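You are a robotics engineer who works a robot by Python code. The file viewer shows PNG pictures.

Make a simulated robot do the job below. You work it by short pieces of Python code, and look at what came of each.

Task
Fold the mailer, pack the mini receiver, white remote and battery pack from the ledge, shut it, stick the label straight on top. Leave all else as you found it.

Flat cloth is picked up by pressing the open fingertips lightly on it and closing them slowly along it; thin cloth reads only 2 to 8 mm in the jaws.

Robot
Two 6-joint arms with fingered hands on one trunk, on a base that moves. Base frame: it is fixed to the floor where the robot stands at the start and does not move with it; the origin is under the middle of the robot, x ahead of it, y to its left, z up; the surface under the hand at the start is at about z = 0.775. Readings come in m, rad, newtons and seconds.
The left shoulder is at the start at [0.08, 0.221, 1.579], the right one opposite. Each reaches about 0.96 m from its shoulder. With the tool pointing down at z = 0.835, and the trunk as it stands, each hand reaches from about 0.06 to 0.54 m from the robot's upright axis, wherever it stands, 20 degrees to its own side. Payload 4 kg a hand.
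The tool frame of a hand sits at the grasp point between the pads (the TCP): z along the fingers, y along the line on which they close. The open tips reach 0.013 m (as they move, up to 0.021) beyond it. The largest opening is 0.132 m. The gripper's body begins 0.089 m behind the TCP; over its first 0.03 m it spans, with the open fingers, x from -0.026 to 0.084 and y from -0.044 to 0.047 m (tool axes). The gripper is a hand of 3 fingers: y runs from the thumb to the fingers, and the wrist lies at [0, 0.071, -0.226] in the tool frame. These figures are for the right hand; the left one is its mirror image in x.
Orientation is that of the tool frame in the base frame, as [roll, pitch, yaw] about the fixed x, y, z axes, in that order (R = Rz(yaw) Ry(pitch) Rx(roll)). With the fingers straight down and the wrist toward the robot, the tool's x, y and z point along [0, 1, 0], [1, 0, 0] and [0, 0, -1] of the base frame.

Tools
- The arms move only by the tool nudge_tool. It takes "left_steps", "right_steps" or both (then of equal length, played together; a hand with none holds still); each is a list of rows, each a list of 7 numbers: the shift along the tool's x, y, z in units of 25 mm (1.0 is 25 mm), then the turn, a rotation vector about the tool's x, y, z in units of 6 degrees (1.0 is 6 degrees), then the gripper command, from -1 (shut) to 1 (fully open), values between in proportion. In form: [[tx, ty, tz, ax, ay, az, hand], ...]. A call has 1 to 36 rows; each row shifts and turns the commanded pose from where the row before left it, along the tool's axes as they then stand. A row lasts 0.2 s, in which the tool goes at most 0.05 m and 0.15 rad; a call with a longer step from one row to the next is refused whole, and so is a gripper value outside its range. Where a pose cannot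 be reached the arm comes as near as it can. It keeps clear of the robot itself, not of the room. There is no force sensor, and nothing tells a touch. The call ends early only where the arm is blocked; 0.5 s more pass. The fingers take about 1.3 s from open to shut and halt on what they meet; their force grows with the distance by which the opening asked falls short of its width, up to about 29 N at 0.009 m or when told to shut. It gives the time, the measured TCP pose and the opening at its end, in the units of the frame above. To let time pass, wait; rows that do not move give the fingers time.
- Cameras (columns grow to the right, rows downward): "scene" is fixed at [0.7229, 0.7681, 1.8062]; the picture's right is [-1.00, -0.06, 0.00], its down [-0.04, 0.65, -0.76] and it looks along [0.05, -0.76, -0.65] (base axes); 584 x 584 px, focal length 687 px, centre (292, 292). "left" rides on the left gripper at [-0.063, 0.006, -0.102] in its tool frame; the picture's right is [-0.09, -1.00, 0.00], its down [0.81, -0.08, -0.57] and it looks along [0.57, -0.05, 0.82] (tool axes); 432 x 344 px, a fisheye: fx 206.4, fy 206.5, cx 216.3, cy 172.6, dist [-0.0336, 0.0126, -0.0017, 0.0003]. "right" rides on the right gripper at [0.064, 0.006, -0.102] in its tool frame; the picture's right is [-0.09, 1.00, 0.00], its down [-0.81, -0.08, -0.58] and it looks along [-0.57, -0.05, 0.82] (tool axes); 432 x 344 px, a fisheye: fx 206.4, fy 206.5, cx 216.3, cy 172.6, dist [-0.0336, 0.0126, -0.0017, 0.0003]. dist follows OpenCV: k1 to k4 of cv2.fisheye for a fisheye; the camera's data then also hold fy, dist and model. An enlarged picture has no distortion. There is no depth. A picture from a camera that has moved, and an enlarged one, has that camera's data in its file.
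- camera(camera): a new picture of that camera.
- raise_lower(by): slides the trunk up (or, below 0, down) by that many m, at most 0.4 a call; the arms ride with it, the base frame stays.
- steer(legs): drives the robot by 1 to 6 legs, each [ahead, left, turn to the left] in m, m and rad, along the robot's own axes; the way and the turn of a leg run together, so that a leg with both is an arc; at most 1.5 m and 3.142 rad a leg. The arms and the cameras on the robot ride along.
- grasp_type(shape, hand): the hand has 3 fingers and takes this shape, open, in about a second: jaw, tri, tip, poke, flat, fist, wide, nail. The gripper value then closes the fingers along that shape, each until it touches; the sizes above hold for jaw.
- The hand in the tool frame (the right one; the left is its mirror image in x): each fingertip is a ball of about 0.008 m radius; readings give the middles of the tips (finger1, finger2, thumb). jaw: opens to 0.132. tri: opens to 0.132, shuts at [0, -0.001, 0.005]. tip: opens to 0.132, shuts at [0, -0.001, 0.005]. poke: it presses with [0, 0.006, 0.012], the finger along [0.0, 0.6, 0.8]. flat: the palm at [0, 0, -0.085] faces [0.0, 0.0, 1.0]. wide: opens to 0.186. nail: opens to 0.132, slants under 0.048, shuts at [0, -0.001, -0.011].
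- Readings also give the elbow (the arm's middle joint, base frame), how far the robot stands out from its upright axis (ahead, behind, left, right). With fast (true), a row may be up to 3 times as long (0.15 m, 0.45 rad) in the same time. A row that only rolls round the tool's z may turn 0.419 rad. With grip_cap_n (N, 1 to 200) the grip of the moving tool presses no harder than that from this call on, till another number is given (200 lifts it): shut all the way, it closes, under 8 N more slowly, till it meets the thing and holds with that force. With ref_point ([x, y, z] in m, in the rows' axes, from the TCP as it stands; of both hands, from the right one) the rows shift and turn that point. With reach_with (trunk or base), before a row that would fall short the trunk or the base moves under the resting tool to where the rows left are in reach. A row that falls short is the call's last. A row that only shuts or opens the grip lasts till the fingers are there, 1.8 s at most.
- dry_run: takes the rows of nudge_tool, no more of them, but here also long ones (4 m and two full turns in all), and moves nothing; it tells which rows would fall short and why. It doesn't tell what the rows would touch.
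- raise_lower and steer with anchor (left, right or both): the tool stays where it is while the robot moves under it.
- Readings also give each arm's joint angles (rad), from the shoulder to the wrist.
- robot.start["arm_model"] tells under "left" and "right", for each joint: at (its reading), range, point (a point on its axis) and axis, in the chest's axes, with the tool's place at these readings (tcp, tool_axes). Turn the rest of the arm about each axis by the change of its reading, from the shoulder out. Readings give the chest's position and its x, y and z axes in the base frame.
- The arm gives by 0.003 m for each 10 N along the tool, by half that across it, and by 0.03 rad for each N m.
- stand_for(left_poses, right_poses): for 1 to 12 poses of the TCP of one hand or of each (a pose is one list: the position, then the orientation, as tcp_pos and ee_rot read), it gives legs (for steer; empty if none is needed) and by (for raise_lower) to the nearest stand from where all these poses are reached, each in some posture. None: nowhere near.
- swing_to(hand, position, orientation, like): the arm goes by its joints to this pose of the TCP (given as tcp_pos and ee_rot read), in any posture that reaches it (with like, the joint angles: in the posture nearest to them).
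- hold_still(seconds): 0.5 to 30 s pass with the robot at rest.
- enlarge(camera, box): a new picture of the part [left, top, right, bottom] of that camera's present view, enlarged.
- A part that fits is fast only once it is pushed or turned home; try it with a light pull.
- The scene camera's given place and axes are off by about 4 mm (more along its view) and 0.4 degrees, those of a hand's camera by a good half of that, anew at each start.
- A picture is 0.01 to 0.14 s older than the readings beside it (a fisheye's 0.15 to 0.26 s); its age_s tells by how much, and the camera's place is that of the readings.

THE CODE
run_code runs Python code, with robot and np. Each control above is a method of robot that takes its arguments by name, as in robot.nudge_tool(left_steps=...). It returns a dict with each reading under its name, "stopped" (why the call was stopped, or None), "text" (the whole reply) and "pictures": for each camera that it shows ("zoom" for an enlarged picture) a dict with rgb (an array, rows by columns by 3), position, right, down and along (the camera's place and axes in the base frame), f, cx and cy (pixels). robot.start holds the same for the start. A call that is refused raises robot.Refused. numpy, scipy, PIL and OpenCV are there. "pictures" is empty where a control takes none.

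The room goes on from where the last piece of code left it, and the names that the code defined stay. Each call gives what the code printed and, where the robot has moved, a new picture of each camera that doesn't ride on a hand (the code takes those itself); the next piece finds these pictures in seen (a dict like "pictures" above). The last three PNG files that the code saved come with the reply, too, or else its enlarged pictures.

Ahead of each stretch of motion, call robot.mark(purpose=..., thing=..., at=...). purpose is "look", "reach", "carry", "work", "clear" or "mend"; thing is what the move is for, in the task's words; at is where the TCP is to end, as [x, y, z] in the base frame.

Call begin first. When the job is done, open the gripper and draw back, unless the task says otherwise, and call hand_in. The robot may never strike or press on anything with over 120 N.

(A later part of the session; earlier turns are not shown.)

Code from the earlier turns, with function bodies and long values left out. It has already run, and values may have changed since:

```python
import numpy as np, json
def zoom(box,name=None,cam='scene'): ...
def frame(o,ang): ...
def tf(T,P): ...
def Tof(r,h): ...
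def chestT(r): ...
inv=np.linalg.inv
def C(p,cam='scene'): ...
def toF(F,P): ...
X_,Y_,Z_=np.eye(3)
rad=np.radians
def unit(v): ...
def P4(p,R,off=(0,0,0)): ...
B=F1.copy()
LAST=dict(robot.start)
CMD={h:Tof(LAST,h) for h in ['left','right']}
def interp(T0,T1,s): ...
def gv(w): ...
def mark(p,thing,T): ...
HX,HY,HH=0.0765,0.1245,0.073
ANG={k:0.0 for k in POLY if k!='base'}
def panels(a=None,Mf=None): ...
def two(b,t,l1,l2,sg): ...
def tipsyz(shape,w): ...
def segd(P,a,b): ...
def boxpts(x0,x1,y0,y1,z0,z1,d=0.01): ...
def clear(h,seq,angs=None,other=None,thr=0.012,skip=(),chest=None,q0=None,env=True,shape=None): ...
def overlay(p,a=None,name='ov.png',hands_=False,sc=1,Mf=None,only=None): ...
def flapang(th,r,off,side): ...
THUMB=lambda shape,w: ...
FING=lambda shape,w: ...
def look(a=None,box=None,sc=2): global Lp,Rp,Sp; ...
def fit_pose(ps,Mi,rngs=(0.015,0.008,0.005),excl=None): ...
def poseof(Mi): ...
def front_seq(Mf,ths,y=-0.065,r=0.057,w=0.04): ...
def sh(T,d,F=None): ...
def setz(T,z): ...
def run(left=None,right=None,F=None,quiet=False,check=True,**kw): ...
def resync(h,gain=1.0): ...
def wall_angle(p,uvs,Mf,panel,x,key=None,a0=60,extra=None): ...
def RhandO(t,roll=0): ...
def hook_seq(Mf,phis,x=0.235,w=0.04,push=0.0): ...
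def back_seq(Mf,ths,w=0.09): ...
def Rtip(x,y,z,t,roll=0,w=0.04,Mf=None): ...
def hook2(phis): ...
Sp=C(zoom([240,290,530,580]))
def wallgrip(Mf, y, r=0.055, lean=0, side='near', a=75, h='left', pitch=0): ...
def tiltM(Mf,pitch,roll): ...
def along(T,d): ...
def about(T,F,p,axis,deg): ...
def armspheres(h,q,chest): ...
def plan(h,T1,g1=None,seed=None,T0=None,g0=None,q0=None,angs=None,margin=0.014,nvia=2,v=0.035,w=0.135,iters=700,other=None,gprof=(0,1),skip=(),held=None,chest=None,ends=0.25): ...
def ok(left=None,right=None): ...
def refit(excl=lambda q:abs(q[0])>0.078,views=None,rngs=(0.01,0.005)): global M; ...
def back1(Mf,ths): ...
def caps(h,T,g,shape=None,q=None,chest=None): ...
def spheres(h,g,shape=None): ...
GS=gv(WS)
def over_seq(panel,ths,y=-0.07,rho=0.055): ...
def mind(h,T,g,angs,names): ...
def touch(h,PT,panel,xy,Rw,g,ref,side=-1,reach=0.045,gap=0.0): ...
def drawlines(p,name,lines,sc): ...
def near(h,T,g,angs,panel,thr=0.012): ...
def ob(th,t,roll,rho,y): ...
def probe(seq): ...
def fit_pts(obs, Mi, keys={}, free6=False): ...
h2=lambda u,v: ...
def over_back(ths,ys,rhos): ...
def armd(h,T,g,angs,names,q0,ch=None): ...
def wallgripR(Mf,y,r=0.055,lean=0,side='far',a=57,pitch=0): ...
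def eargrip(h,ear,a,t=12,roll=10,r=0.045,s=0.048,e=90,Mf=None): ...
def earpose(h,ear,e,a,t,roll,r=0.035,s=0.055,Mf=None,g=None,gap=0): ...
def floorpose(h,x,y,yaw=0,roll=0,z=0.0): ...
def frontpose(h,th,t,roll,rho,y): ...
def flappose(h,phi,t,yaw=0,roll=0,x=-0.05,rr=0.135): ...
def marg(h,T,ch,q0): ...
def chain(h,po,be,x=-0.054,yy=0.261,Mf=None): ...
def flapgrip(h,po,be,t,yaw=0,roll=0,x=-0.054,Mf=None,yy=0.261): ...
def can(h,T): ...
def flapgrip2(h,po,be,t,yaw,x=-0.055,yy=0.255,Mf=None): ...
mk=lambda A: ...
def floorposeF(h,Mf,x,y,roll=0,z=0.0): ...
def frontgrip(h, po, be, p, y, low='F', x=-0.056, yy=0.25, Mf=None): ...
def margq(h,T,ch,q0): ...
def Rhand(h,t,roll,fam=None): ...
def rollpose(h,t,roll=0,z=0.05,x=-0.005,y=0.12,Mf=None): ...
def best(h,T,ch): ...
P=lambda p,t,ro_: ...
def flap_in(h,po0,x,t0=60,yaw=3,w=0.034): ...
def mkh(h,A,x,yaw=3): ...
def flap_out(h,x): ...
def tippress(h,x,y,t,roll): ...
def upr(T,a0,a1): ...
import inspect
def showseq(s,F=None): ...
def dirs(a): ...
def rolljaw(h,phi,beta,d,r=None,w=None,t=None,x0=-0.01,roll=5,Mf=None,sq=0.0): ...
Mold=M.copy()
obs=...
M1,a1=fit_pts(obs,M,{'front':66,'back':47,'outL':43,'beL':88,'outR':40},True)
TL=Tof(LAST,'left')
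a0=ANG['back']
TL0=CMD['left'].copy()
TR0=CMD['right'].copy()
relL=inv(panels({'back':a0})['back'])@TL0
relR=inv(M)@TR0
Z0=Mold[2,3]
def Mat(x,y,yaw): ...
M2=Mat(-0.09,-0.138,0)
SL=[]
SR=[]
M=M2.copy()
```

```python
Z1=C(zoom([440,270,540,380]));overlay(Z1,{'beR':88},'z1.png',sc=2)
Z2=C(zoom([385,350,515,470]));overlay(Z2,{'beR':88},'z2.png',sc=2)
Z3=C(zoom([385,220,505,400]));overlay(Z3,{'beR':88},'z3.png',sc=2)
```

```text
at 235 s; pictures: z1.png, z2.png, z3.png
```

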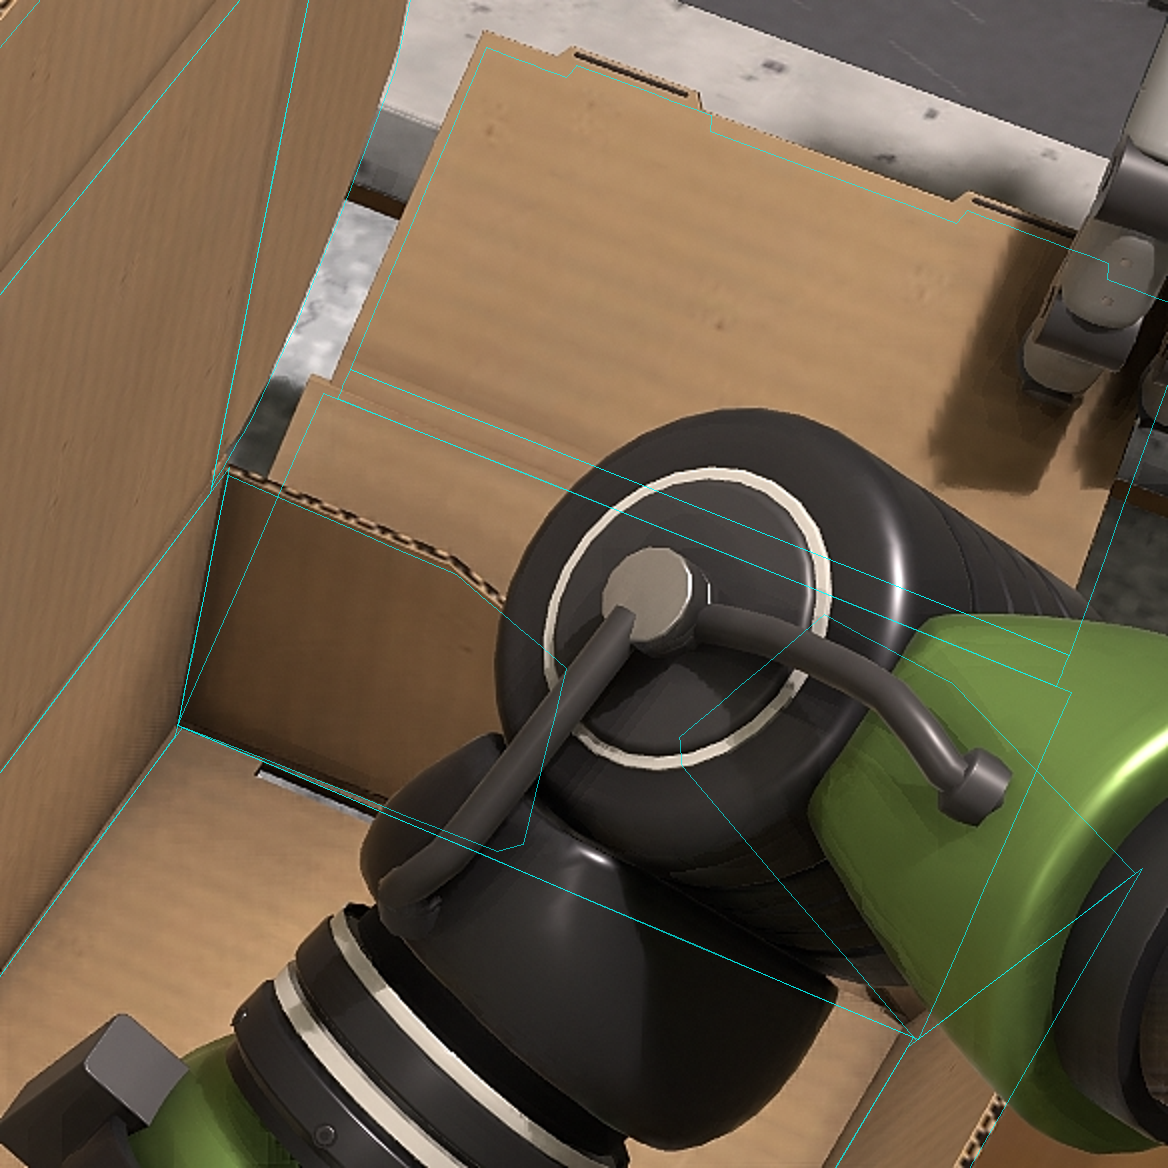

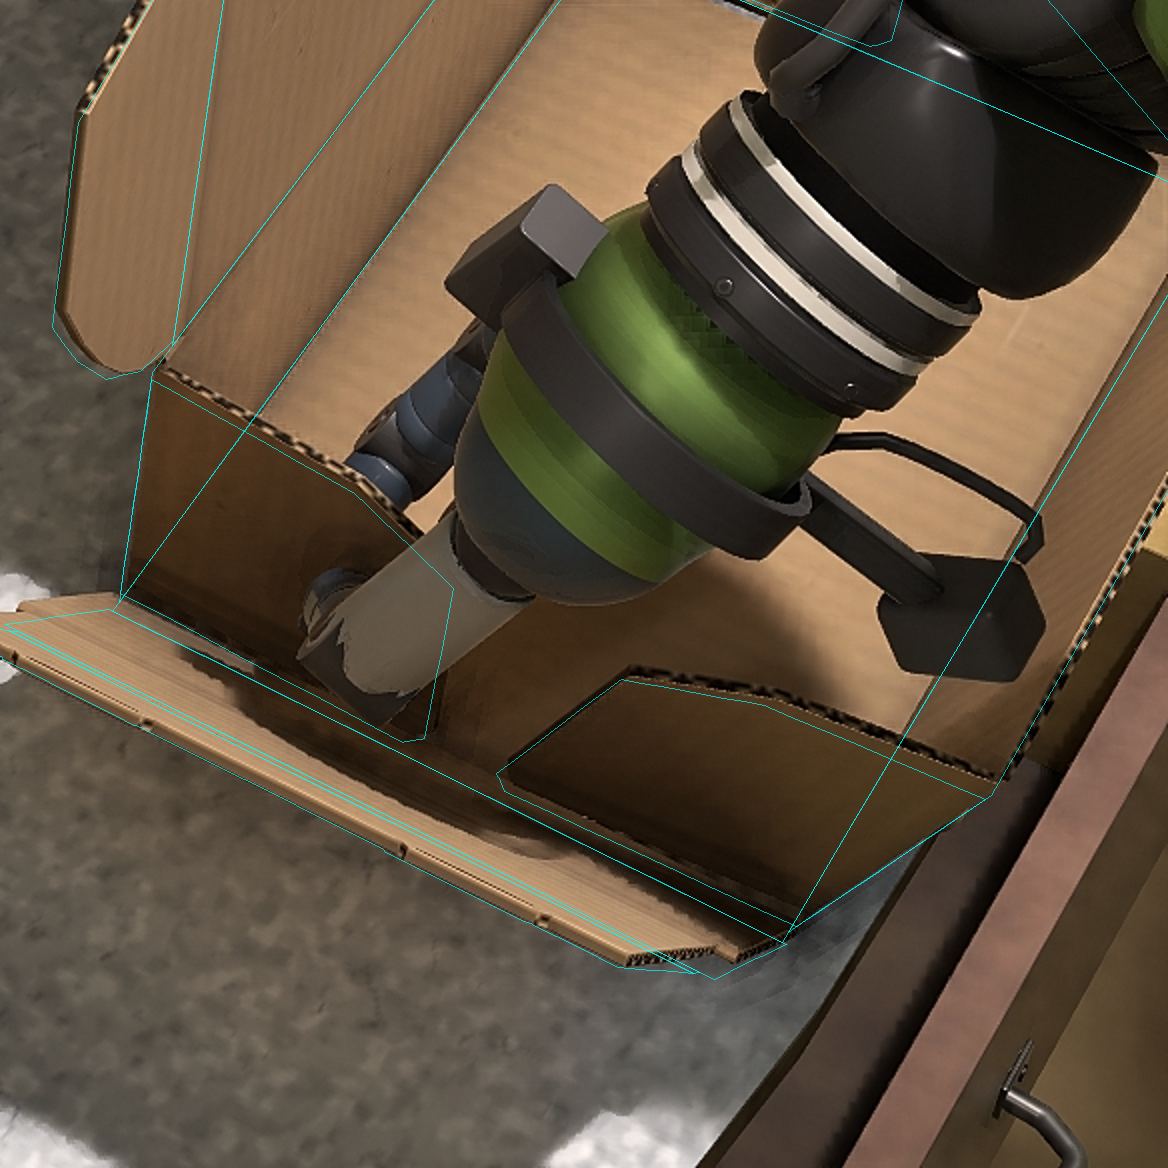

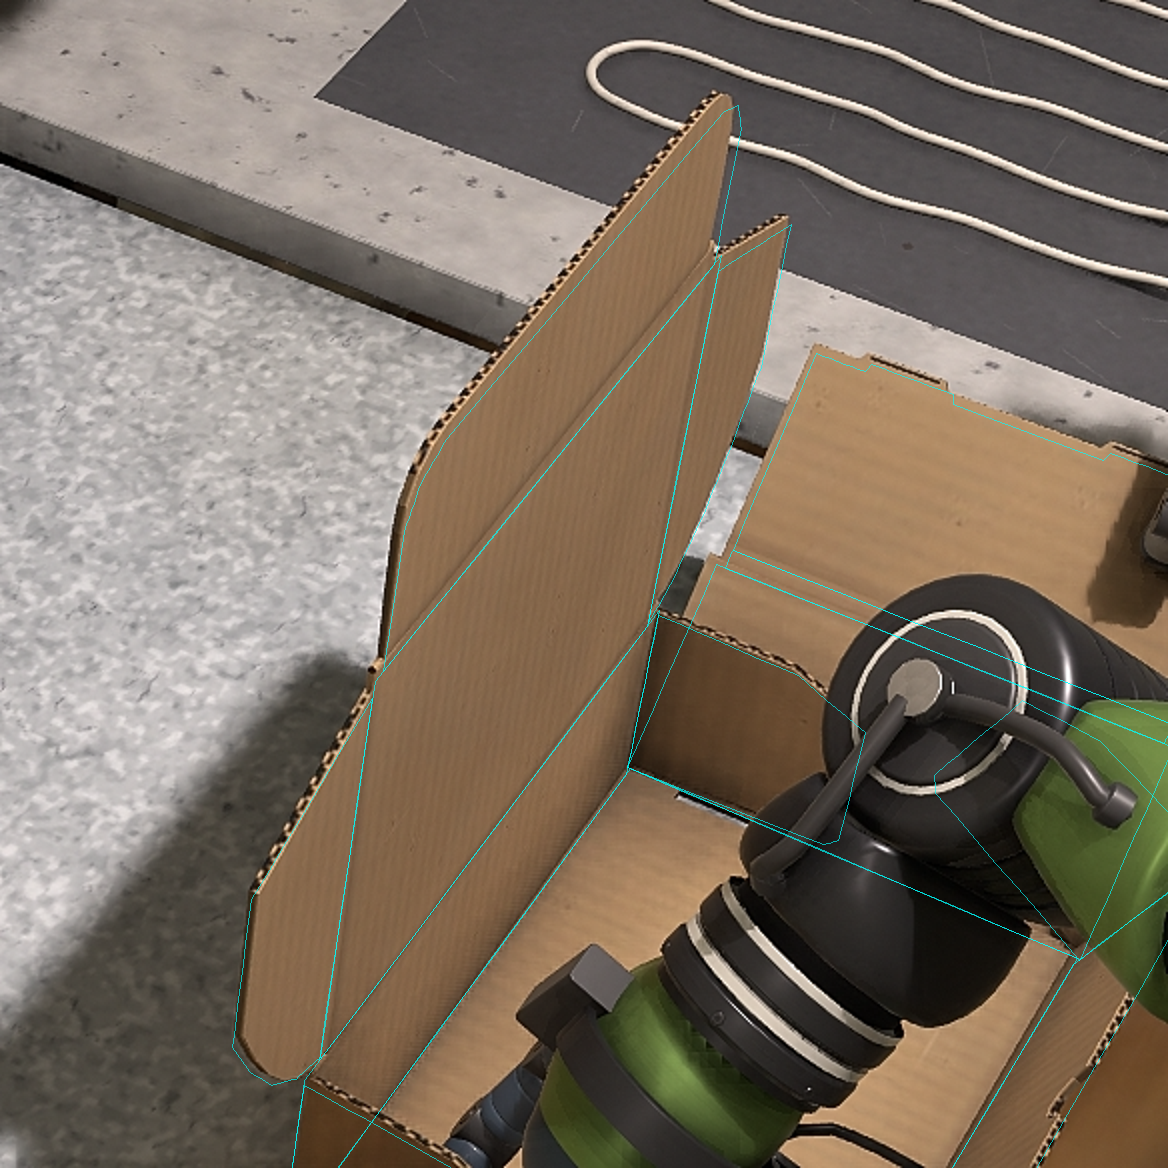

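```python
print('GS',GS,(GS+1)/2*0.132)
cs=caps('right',np.eye(4),GS);print([(n,a.round(4).tolist(),b.round(4).tolist(),r) for n,a,b,r in cs if n in('t1','t2','ttip')])
tt=[c for c in cs if c[0]=='ttip'][0];TD=unit(tt[2]-tt[1]);TT=tt[2]
def thumbon(h,P,edge,t,roll=3,a=0.016,r=0.0085,Mf=None):
    Mf=M if Mf is None else Mf;R=Rhand(h,t,roll);d=R@TD;n=unit(np.cross(d,edge));n*=np.sign(n[2])
    return Mf@P4(np.asarray(P)+r*n,R,TT-a*TD)
def earslope(th,e,k,ear='feR'):
    sx=-1 if ear[0]=='f' else 1;sy=-1 if ear[2]=='R' else 1;wall='front' if sx<0 else 'back'
    PT=inv(M)@panels({wall:th,ear:e})[ear];A_=tf(PT,[sx*0.1445,sy*0.169,0]);B_=tf(PT,[sx*0.132,sy*0.1935,0]);d=unit(A_-B_);return B_+k*d,d
ANG.update(beR=88,feR=78,back=89.5)
tP=38
for th,e,k in [(65,78,0.011),(73,83,0.010),(81,87,0.008),(89,90,0.007)]:
    P,d=earslope(th,e,k);T=thumbon('right',P,d,tP);a={'front':th,'feR':e}
    print(th,P.round(4),toF(M,T[:3,3]).round(4),{k:round(v*1000) for k,v in mind('right',T,GS,a,['feR','beR','outR','inR','front','lid','dustR']).items()},marg('right',T,chestT(LAST),LAST['right_joint angles']),can('right',T))
print((Rhand('right',tP,3)@TD).round(2))
Tn=thumbon('right',[0,-0.1215,0.0555-0.0013],X_,tP);print(toF(M,Tn[:3,3]),near('right',Tn,GS,{'front':89.5,'feR':90},'feR'),near('right',Tn,GS,{'front':89.5,'feR':90},'beR'))
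```

```text
GS -0.9393939393939394 0.003999999999999997
[('t1', [0.0, -0.03, -0.09], [0.0, -0.0451, -0.0392], 0.011), ('t2', [0.0, -0.0451, -0.0392], [0.0, -0.025, -0.0131], 0.0095), ('ttip', [0.0, -0.025, -0.0131], [0.0, -0.0115, 0.0043], 0.008)]
65 [-0.0469 -0.1344  0.0805] [-0.0465 -0.1104  0.0953] {'feR': 1, 'beR': 50, 'outR': 36, 'inR': 21, 'front': 48, 'lid': 104, 'dustR': 78, 'table': 76} 0.52(J6) ok
73 [-0.0342 -0.1292  0.0757] [-0.0328 -0.1052  0.0903] {'feR': 1, 'beR': 38, 'outR': 33, 'inR': 23, 'front': 49, 'lid': 90, 'dustR': 64, 'table': 71} 0.54(J6) ok
81 [-0.0218 -0.1249  0.0685] [-0.0195 -0.101   0.0829] {'feR': 1, 'beR': 23, 'outR': 27, 'inR': 23, 'front': 50, 'lid': 77, 'dustR': 50, 'table': 64} 0.56(J6) ok
89 [-0.0118 -0.1215  0.0598] [-0.0085 -0.0977  0.0738] {'feR': 1, 'beR': 9, 'outR': 21, 'inR': 20, 'front': 49, 'lid': 65, 'dustR': 38, 'table': 55} 0.59(J6) ok
[ 0.01  0.97 -0.25]
[-0.0003 -0.0975  0.0689] [('t2', 0, [-140, -198, -4], [0.78, 0.5, 0.37]), ('ttip', 0, [-138, -199, 2], [0.77, 0.61, -0.19])] [('t2', 0, [140, -199, -1], [-0.82, 0.56, 0.11]), ('ttip', 1, [139, -199, 2], [-0.8, 0.57, -0.18])]
at 235 s; pictures: scene
```

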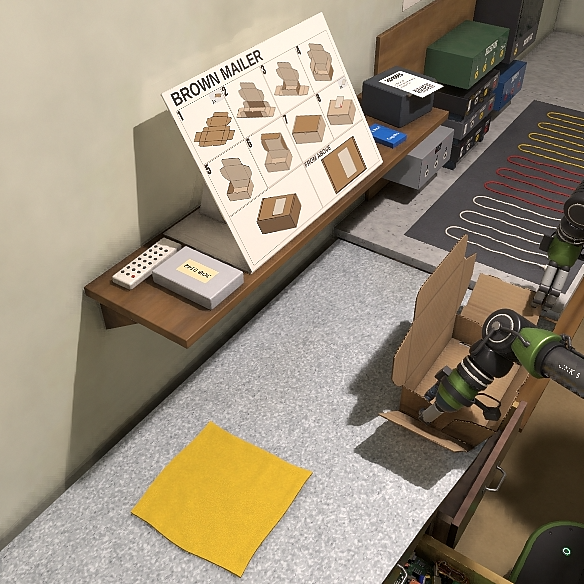

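```python
P,d=earslope(65,78,0.011);T65=thumbon('right',P,d,tP);Tpre=sh(T65,[0,0,0.014],M)
T0=CMD['right'];T1=along(T0,-0.016);T2=sh(along(T0,-0.036),[0,0.004,0.002],M)
rel=[(T0,gv(0.016)),(T1,gv(0.02)),(T2,gv(0.016))]
ANG.update(outR=44,spR=3,inR=9)
s2=plan('right',Tpre,GS,T0=T2,g0=gv(0.016),gprof=(0,0.5),margin=0.010,iters=400,v=0.03)
sR=rel+s2;showseq(sR);clear('right',sR,other=(CMD['left'],-1));ok(right=sR)
```

```text
plan right len 0.134 viol 0.0000 lim 0.000 mind [7, 8, 11, 13, 15, 17, 19, 21, 23, 26, 27, 25, 24, 22, 20, 16, 14, 14, 15, 17, 19, 21, 19, 18, 17, 16]
0 [-0.0631 -0.2089  0.1035] z [ 0.04  0.44 -0.9 ] y [-0.24  0.88  0.42] w 0.016
1 [-0.0637 -0.2159  0.1179] z [ 0.04  0.44 -0.9 ] y [-0.24  0.88  0.42] w 0.020
2 [-0.0644 -0.2207  0.1378] z [ 0.04  0.44 -0.9 ] y [-0.24  0.88  0.42] w 0.016
3 [-0.0585 -0.2074  0.1561] z [ 0.09  0.39 -0.92] y [-0.3   0.89  0.35] w 0.010
4 [-0.0571 -0.1863  0.1506] z [ 0.05  0.46 -0.88] y [-0.25  0.86  0.44] w 0.006
5 [-0.0567 -0.1705  0.1429] z [ 0.    0.54 -0.84] y [-0.18  0.83  0.53] w 0.004
6 [-0.0553 -0.1537  0.136 ] z [-0.03  0.61 -0.79] y [-0.11  0.79  0.61] w 0.004
7 [-0.0513 -0.1314  0.1246] z [-0.03  0.64 -0.76] y [-0.04  0.76  0.65] w 0.004
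8 [-0.0465 -0.1104  0.1093] z [ 0.04  0.62 -0.79] y [-0.03  0.79  0.61] w 0.004
right 9 rows; max err 0.0000 margins [1.74 0.86 0.55 2.59 0.4  1.12] maxstep 0.14 q_end [-0.09 -0.17  0.    1.74 -0.04 -1.52 -1.48]
  ttip-inR 5@1; nail-inR 7@2; ftip-inR 9@0
['every row is in reach']
at 235 s; pictures: scene
```

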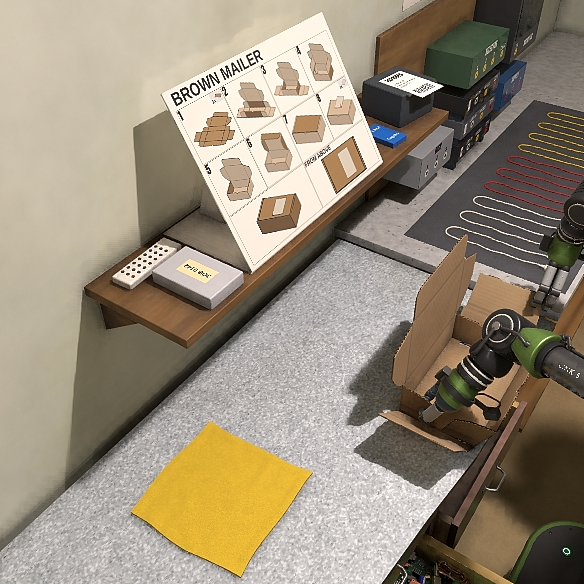

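```python
mark('reach','mailer: right front ear',T65)
run(right=sR,F=M,grip_cap_n=200)
look(ANG,box=[400,230,584,450])
```

```text
left tcp [0.0218 0.1218 0.0445] meas-cmd(mm) [-1.  -2.4  4.5] ang 0.32 w 0.0002 tips [[0.0127, 0.1153, 0.0363], [0.0352, 0.1143, 0.0462], [0.0235, 0.1291, 0.0413]]
right tcp [-0.0475 -0.1129  0.1105] meas-cmd(mm) [-1.  -2.5  1.2] ang 0.25 w 0.0032 tips [[-0.059, -0.1007, 0.1106], [-0.0359, -0.1015, 0.1135], [-0.0472, -0.1194, 0.1007]]
stopped None clock 238.7
chest tilt [-0.0009  0.0003]
at 239 s; pictures: scene, s.png, l.png, r.png
```

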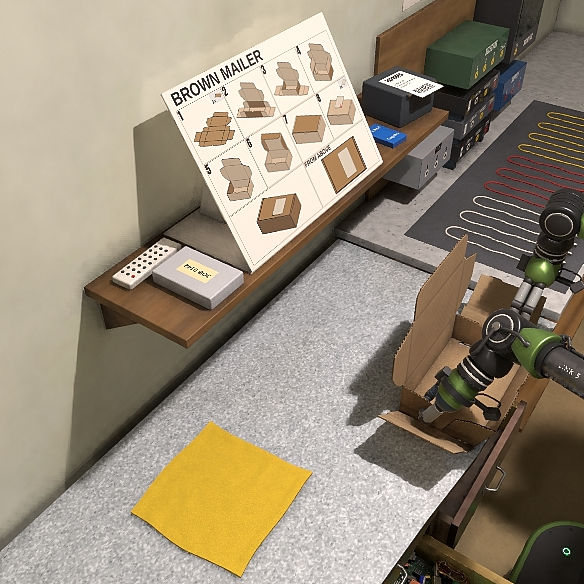

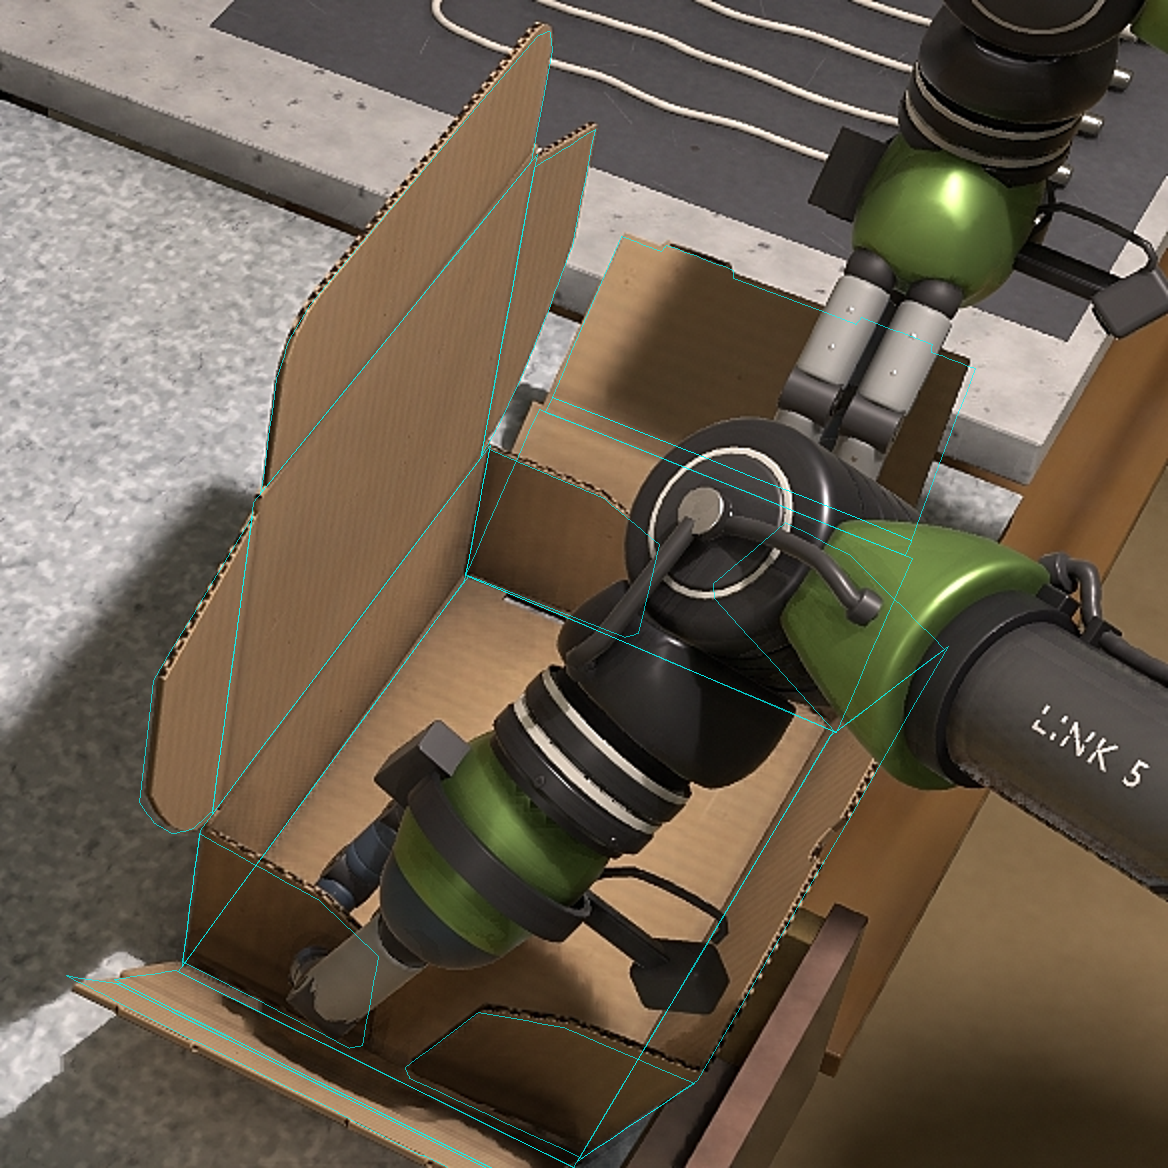

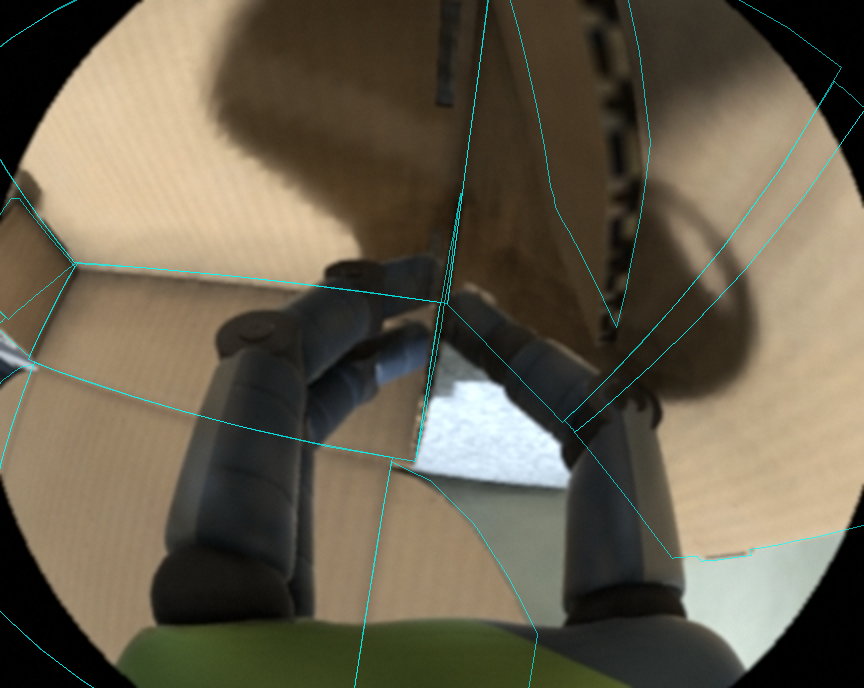

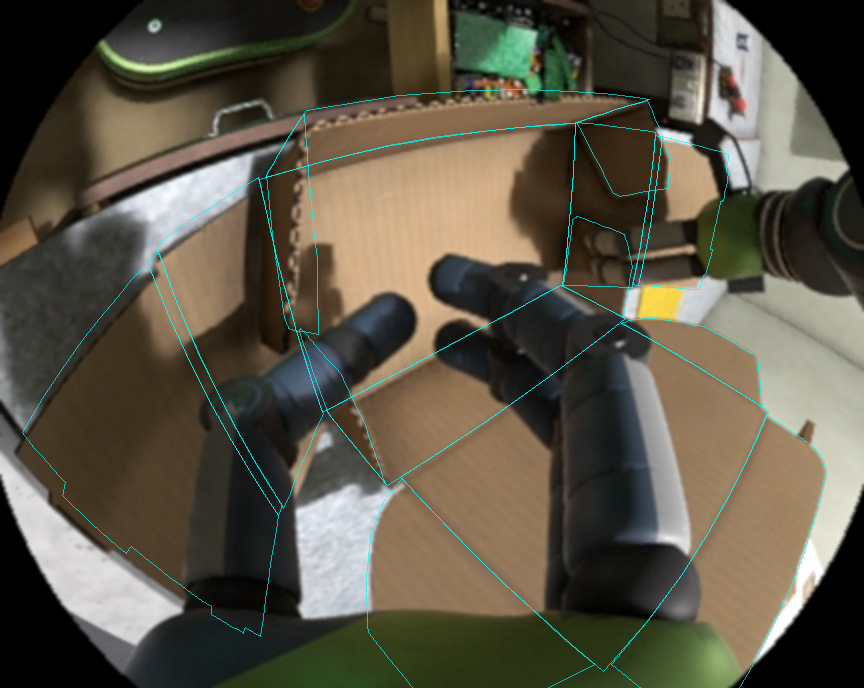

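```python
Zr=C(zoom([100,40,230,220],'right') if 'cam' in str(inspect.signature(zoom)) else robot.enlarge(camera='right',box=[100,40,230,220])['pictures']['zoom'],'right')
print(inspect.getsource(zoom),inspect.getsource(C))
obs=[(Rp,'feR',(-0.132,-0.1935,0),h2(287,322)),(Rp,'feR',(-0.082,-0.192,-0.0015),h2(262,341)),(Rp,'front',(-0.1495,-0.1215,0),h2(306,128)),(Rp,'front',(-0.1495,0.1215,0),h2(648,100)),(Rp,'back',(0.1495,-0.1215,0),h2(388,485)),(Rp,'inR',(-0.072,-0.275),h2(18,452)),(Rp,'base',(0.0765,0.1215),h2(563,287)),
(Sp,'base',(0.0765,-0.1225),h2(467,576)),(Sp,'inR',(0.072,-0.275),h2(622,234)),(Sp,'inR',(-0.072,-0.275),h2(970,358)),(Sp,'front',(-0.1495,0.1215,0),h2(702,1072)),(Sp,'back',(0.1495,0.1215,0),h2(205,828)),(Sp,'back',(0.1495,-0.1215,0),h2(488,446))]
M1,a1=fit_pts(obs,M,{'front':65,'feR':70,'outR':44,'back':89.5})
overlay(Zr,a1,'z1.png',sc=2,Mf=M1);overlay(Rp,a1,'r.png',sc=2,Mf=M1)
```

```text
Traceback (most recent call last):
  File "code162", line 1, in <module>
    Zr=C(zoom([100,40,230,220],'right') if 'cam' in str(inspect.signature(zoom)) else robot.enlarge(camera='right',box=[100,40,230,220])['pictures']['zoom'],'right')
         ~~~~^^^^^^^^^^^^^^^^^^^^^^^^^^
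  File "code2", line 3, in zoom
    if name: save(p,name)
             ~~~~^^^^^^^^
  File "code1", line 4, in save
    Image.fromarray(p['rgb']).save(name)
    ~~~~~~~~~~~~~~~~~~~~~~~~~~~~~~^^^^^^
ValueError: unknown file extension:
at 239 s; pictures: 721_zoom.png
```

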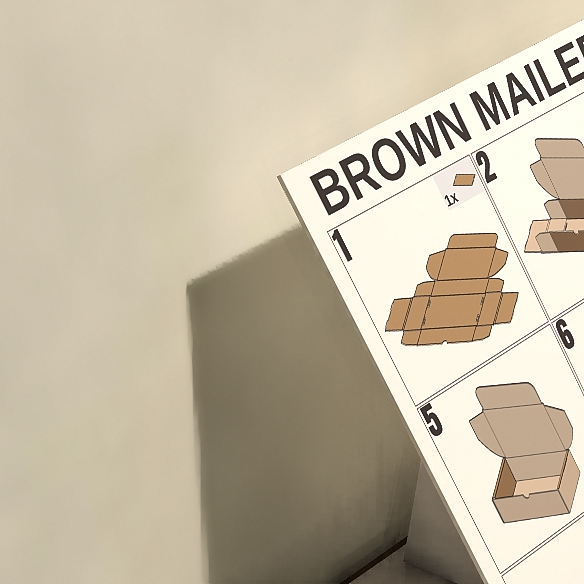

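```python
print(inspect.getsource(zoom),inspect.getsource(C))
Zr=C(zoom([100,40,230,220],cam='right'),'right')
obs=[(Rp,'feR',(-0.132,-0.1935,0),h2(287,322)),(Rp,'feR',(-0.082,-0.192,-0.0015),h2(262,341)),(Rp,'front',(-0.1495,-0.1215,0),h2(306,128)),(Rp,'front',(-0.1495,0.1215,0),h2(648,100)),(Rp,'back',(0.1495,-0.1215,0),h2(388,485)),(Rp,'inR',(-0.072,-0.275),h2(18,452)),(Rp,'base',(0.0765,0.1215),h2(563,287)),
(Sp,'base',(0.0765,-0.1225),h2(467,576)),(Sp,'inR',(0.072,-0.275),h2(622,234)),(Sp,'inR',(-0.072,-0.275),h2(970,358)),(Sp,'front',(-0.1495,0.1215,0),h2(702,1072)),(Sp,'back',(0.1495,0.1215,0),h2(205,828)),(Sp,'back',(0.1495,-0.1215,0),h2(488,446))]
M1,a1=fit_pts(obs,M,{'front':65,'feR':70,'outR':44,'back':89.5})
overlay(Zr,a1,'z1.png',sc=2,Mf=M1);overlay(Rp,a1,'r.png',sc=2,Mf=M1)
```

```text
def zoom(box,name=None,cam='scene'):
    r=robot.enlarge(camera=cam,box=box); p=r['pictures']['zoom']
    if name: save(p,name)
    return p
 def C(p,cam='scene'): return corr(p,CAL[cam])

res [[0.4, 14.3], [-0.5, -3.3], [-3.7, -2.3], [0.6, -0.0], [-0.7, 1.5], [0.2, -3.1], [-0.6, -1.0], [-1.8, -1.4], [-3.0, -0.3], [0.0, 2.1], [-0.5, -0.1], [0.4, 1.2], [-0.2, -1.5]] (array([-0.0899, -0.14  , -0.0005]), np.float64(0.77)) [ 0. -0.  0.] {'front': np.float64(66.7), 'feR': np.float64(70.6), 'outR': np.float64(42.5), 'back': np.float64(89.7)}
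at 239 s; pictures: z1.png, r.png
```

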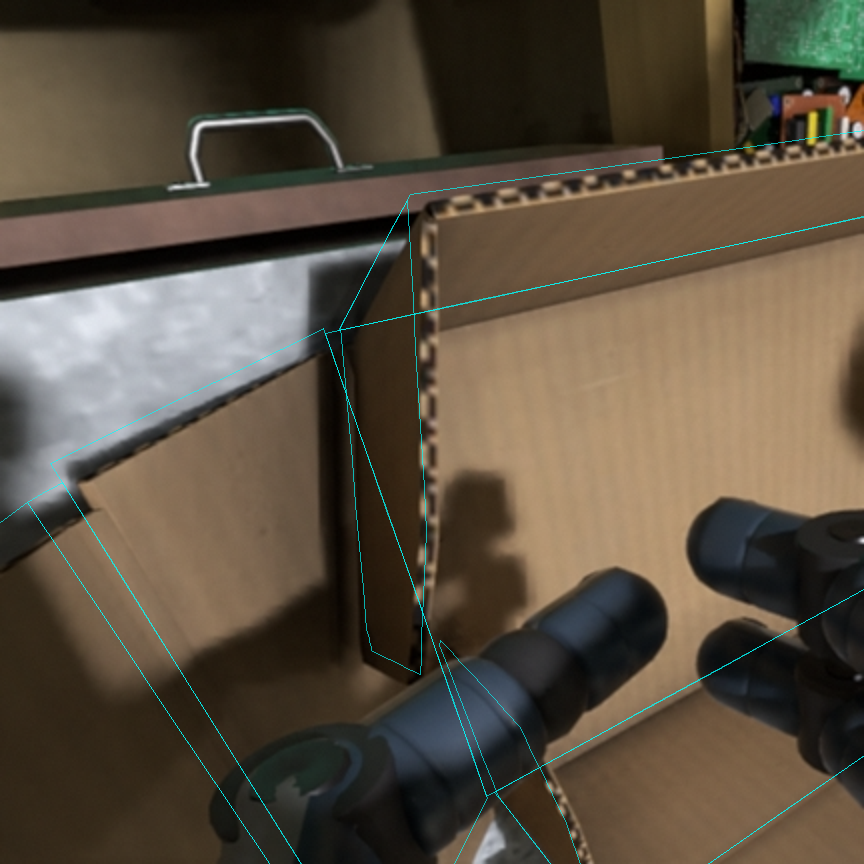

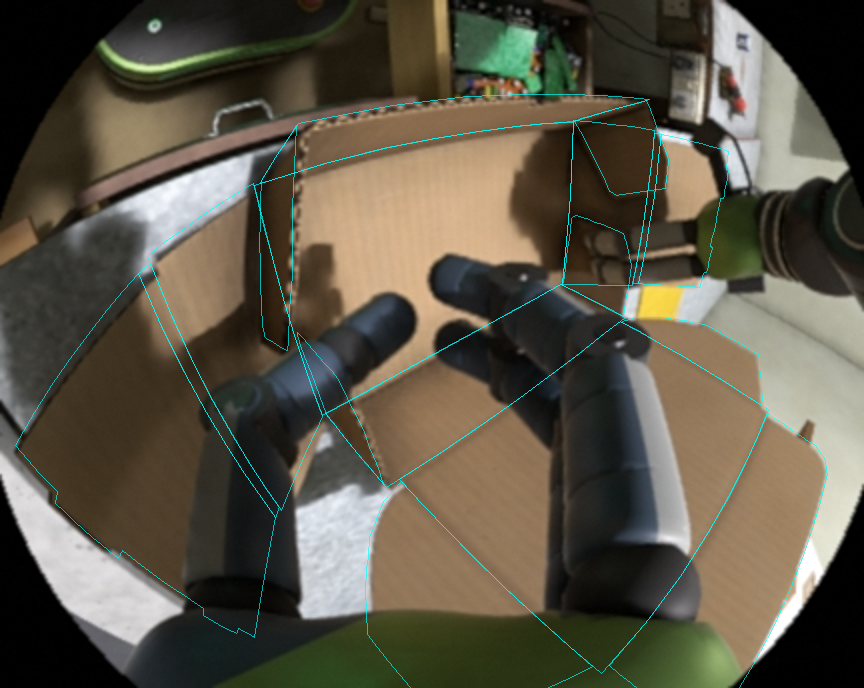

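```python
obs=[(Zr,'feR',(-0.132,-0.1935,0),h2(416,678)),(Zr,'feR',(-0.082,-0.192,-0.0015),h2(364,658)),(Zr,'front',(-0.1495,-0.1215,0),h2(430,210)),(Zr,'outR',(-0.0775,-0.198),h2(80,482)),
(Rp,'front',(-0.1495,0.1215,0),h2(648,100)),(Rp,'back',(0.1495,-0.1215,0),h2(388,485)),(Rp,'inR',(-0.072,-0.275),h2(18,452)),(Rp,'base',(0.0765,0.1215),h2(563,287)),
(Sp,'base',(0.0765,-0.1225),h2(467,576)),(Sp,'front',(-0.1495,0.1215,0),h2(702,1072)),(Sp,'back',(0.1495,0.1215,0),h2(205,828))]
M1,a1=fit_pts(obs,M,{'front':65,'feR':70,'outR':44,'back':89.5,'inR':9})
overlay(Zr,a1,'z1.png',sc=2,Mf=M1)
M=M1.copy();ANG.update({k:float(v) for k,v in a1.items()});ANG['back']=89.5
f0,e0=ANG['front'],ANG['feR']
sP=[]
for th,e,k,dz in [(f0,e0,0.011,0.005),(f0,e0,0.011,0),(f0+5,e0+5,0.0105,-0.001),(f0+11,e0+11,0.010,-0.0015),(f0+17,87,0.009,-0.002),(88,90,0.007,-0.002)]:
    P,d=earslope(th,e,k);sP.append((sh(thumbon('right',P,d,tP),[0,0.002,dz],M),GS))
Tn=sh(thumbon('right',[0,-0.1215,0.0555-0.0013],X_,tP),[0,0.002,0],M)
sP+=[(sh(Tn,[-0.003,0,-0.001],M),GS),(sh(Tn,[0.001,0,-0.004],M),GS)]
showseq([(CMD['right'],GS)]+sP);ok(right=sP)
```

```text
res [[0.6, 2.3], [-0.7, -2.9], [-4.7, -0.4], [0.0, -0.1], [0.6, 0.5], [0.8, 0.8], [0.1, -0.5], [-0.1, -0.5], [-6.2, -1.4], [-2.5, 0.9], [-0.2, 3.4]] (array([-0.0874, -0.1383, -0.0005]), np.float64(1.04)) [ 0.  0. -0.] {'front': np.float64(65.8), 'feR': np.float64(68.5), 'outR': np.float64(42.2), 'back': np.float64(91.6), 'inR': np.float64(4.0)}
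0 [-0.0511 -0.1092  0.1093] z [ 0.05  0.61 -0.79] y [-0.02  0.79  0.61] w 0.004
1 [-0.0475 -0.1184  0.0985] z [ 0.04  0.62 -0.79] y [-0.03  0.79  0.61] w 0.004
2 [-0.0475 -0.1184  0.0935] z [ 0.04  0.62 -0.79] y [-0.03  0.79  0.61] w 0.004
3 [-0.0381 -0.1134  0.0902] z [ 0.04  0.62 -0.79] y [-0.03  0.79  0.61] w 0.004
4 [-0.0278 -0.1071  0.0855] z [ 0.04  0.62 -0.79] y [-0.03  0.79  0.61] w 0.004
5 [-0.018  -0.099   0.0794] z [ 0.04  0.62 -0.79] y [-0.03  0.79  0.61] w 0.004
6 [-0.0097 -0.0957  0.073 ] z [ 0.04  0.62 -0.79] y [-0.03  0.79  0.61] w 0.004
7 [-0.0033 -0.0955  0.0679] z [ 0.04  0.62 -0.79] y [-0.03  0.79  0.61] w 0.004
8 [ 0.0007 -0.0955  0.0649] z [ 0.04  0.62 -0.79] y [-0.03  0.79  0.61] w 0.004
['every row is in reach']
at 239 s; pictures: scene, z1.png
```

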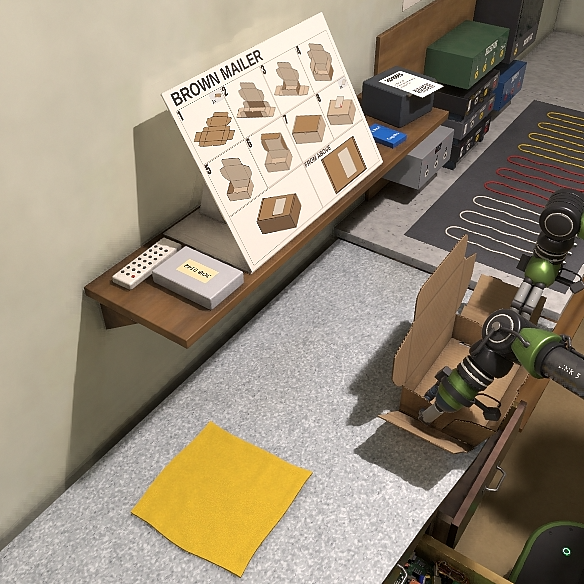

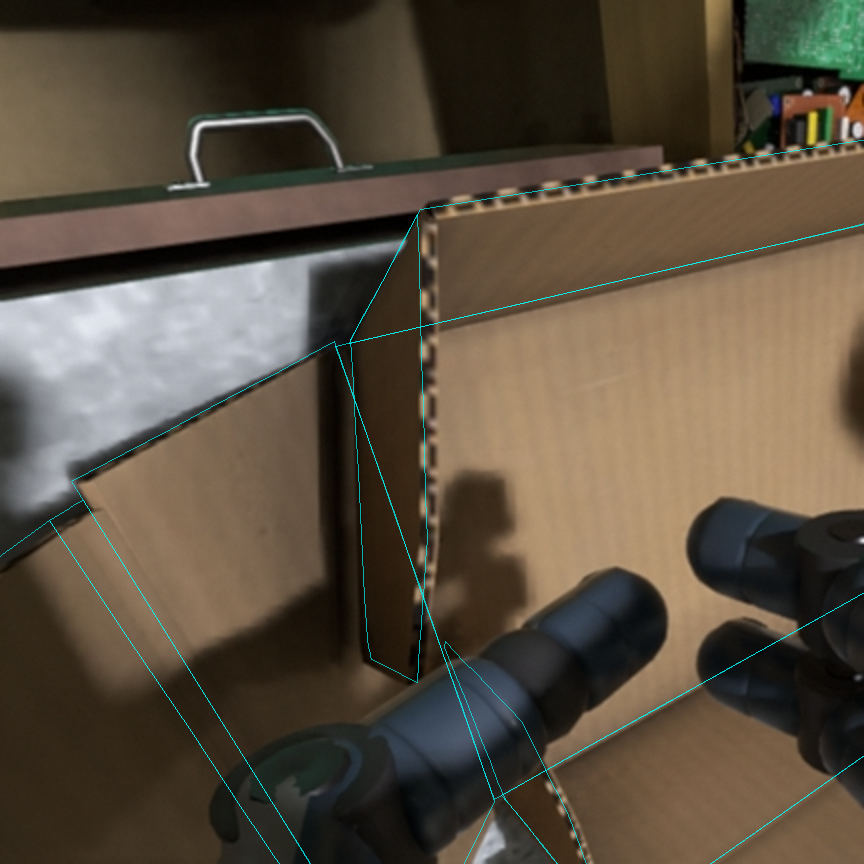

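```python
mark('work','mailer: front wall upright by its ear',sP[-1][0])
run(right=sP,F=M)
ANG.update(front=89,feR=90,feL=88,beR=89)
look(ANG,box=[400,230,584,450])
print(np.round(LAST['right_fingertips'],4))
```

```text
left tcp [0.0211 0.1219 0.0443] meas-cmd(mm) [-1.4 -2.2  4.3] ang 0.26 w 0.0001 tips [[0.0119, 0.1156, 0.0361], [0.0343, 0.1142, 0.046], [0.023, 0.1292, 0.0411]]
right tcp [-0.0013 -0.0975  0.0685] meas-cmd(mm) [-2.  -2.   3.6] ang 0.41 w 0.0033 tips [[-0.0127, -0.0852, 0.0685], [0.0104, -0.0861, 0.0715], [-0.0011, -0.1027, 0.0615]]
stopped None clock 240.9
chest tilt [-0.0003  0.    ]
[[ 0.0114  0.0101  0.007 ]
 [-0.0118  0.0104  0.0051]
 [ 0.0002 -0.0084  0.0024]]
at 241 s; pictures: scene, s.png, l.png, r.png
```

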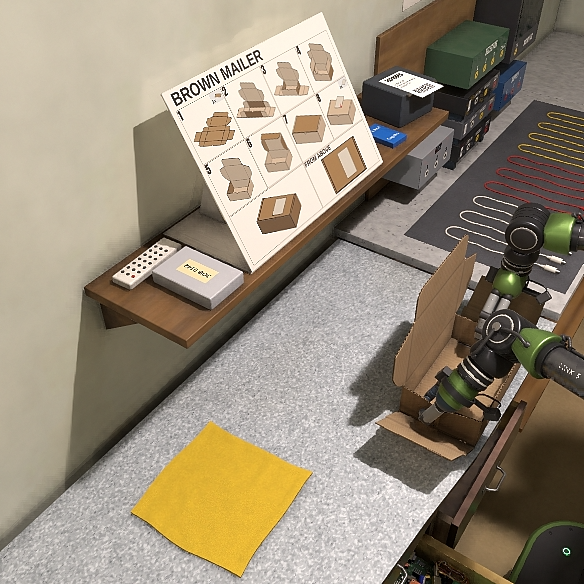

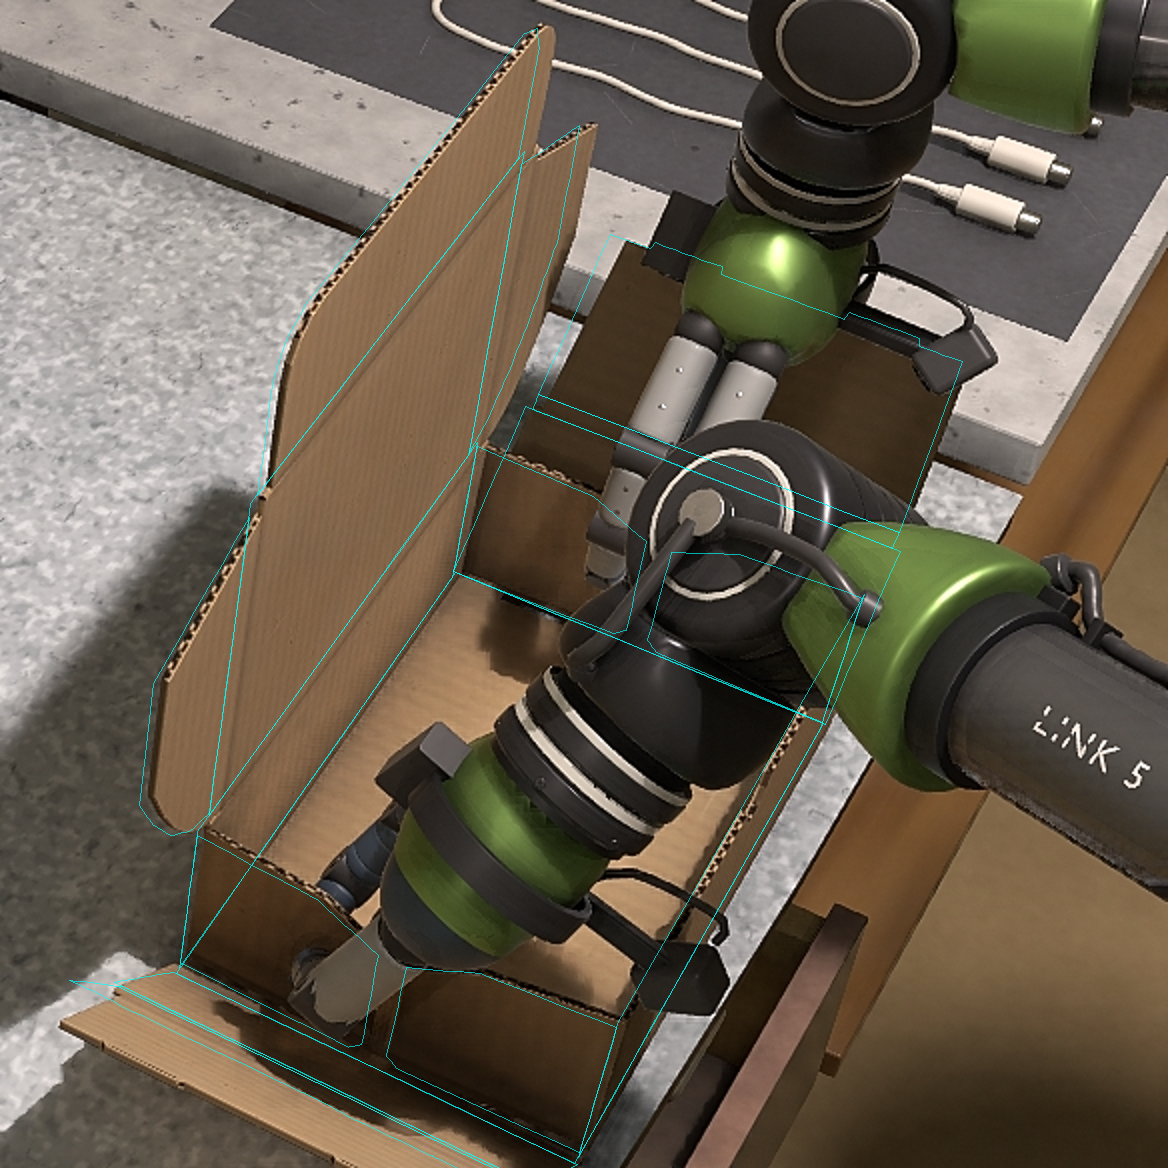

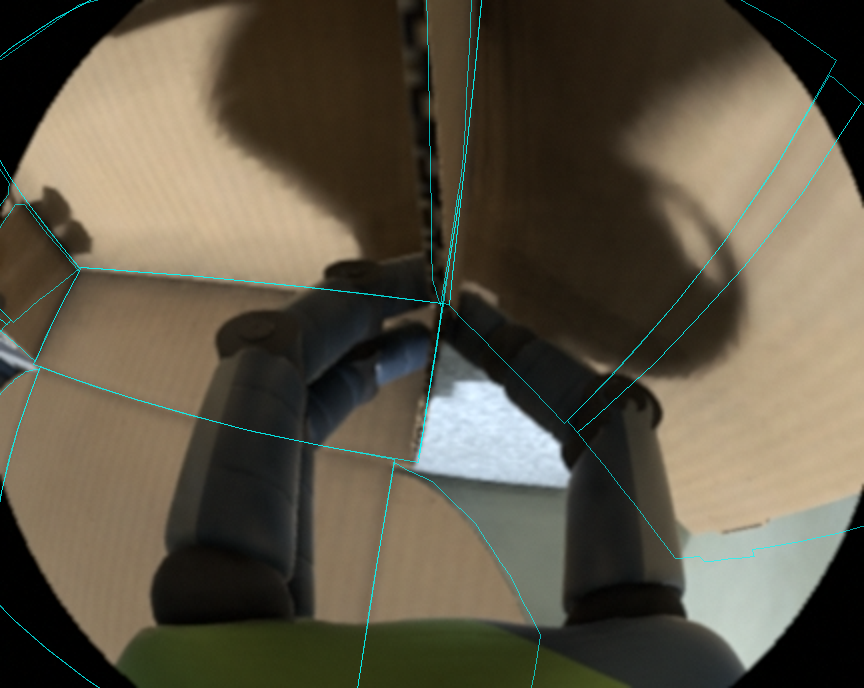

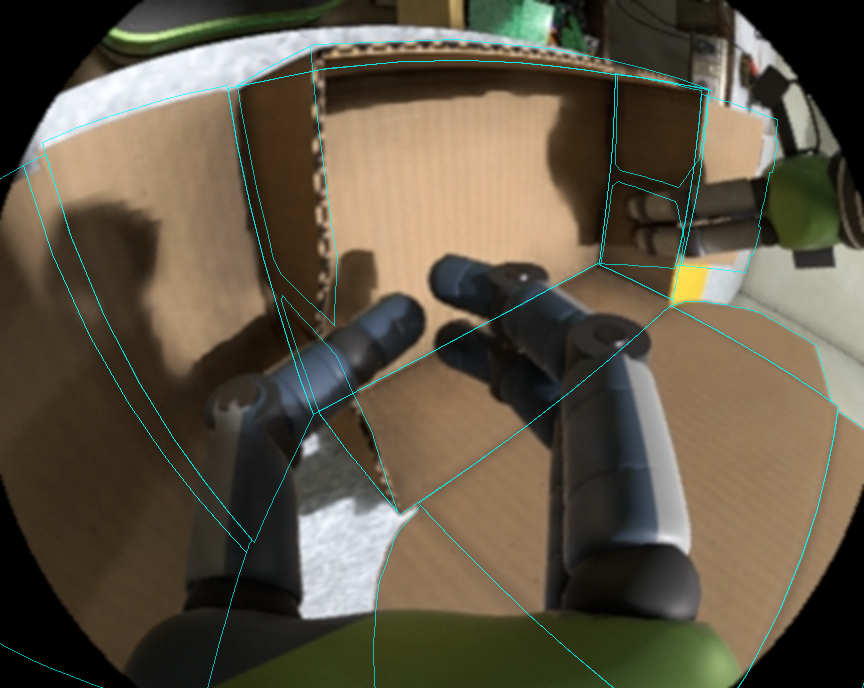

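```python
Zl=C(zoom([0,70,80,190],cam='left'),'left');overlay(Zl,ANG,'z1.png',sc=2)
Zr=C(zoom([110,110,230,270],cam='right'),'right');overlay(Zr,ANG,'z2.png',sc=2)
Z3=C(zoom([360,380,500,480]));overlay(Z3,ANG,'z3.png',sc=2)
```

```text
at 241 s; pictures: z1.png, z2.png, z3.png
```

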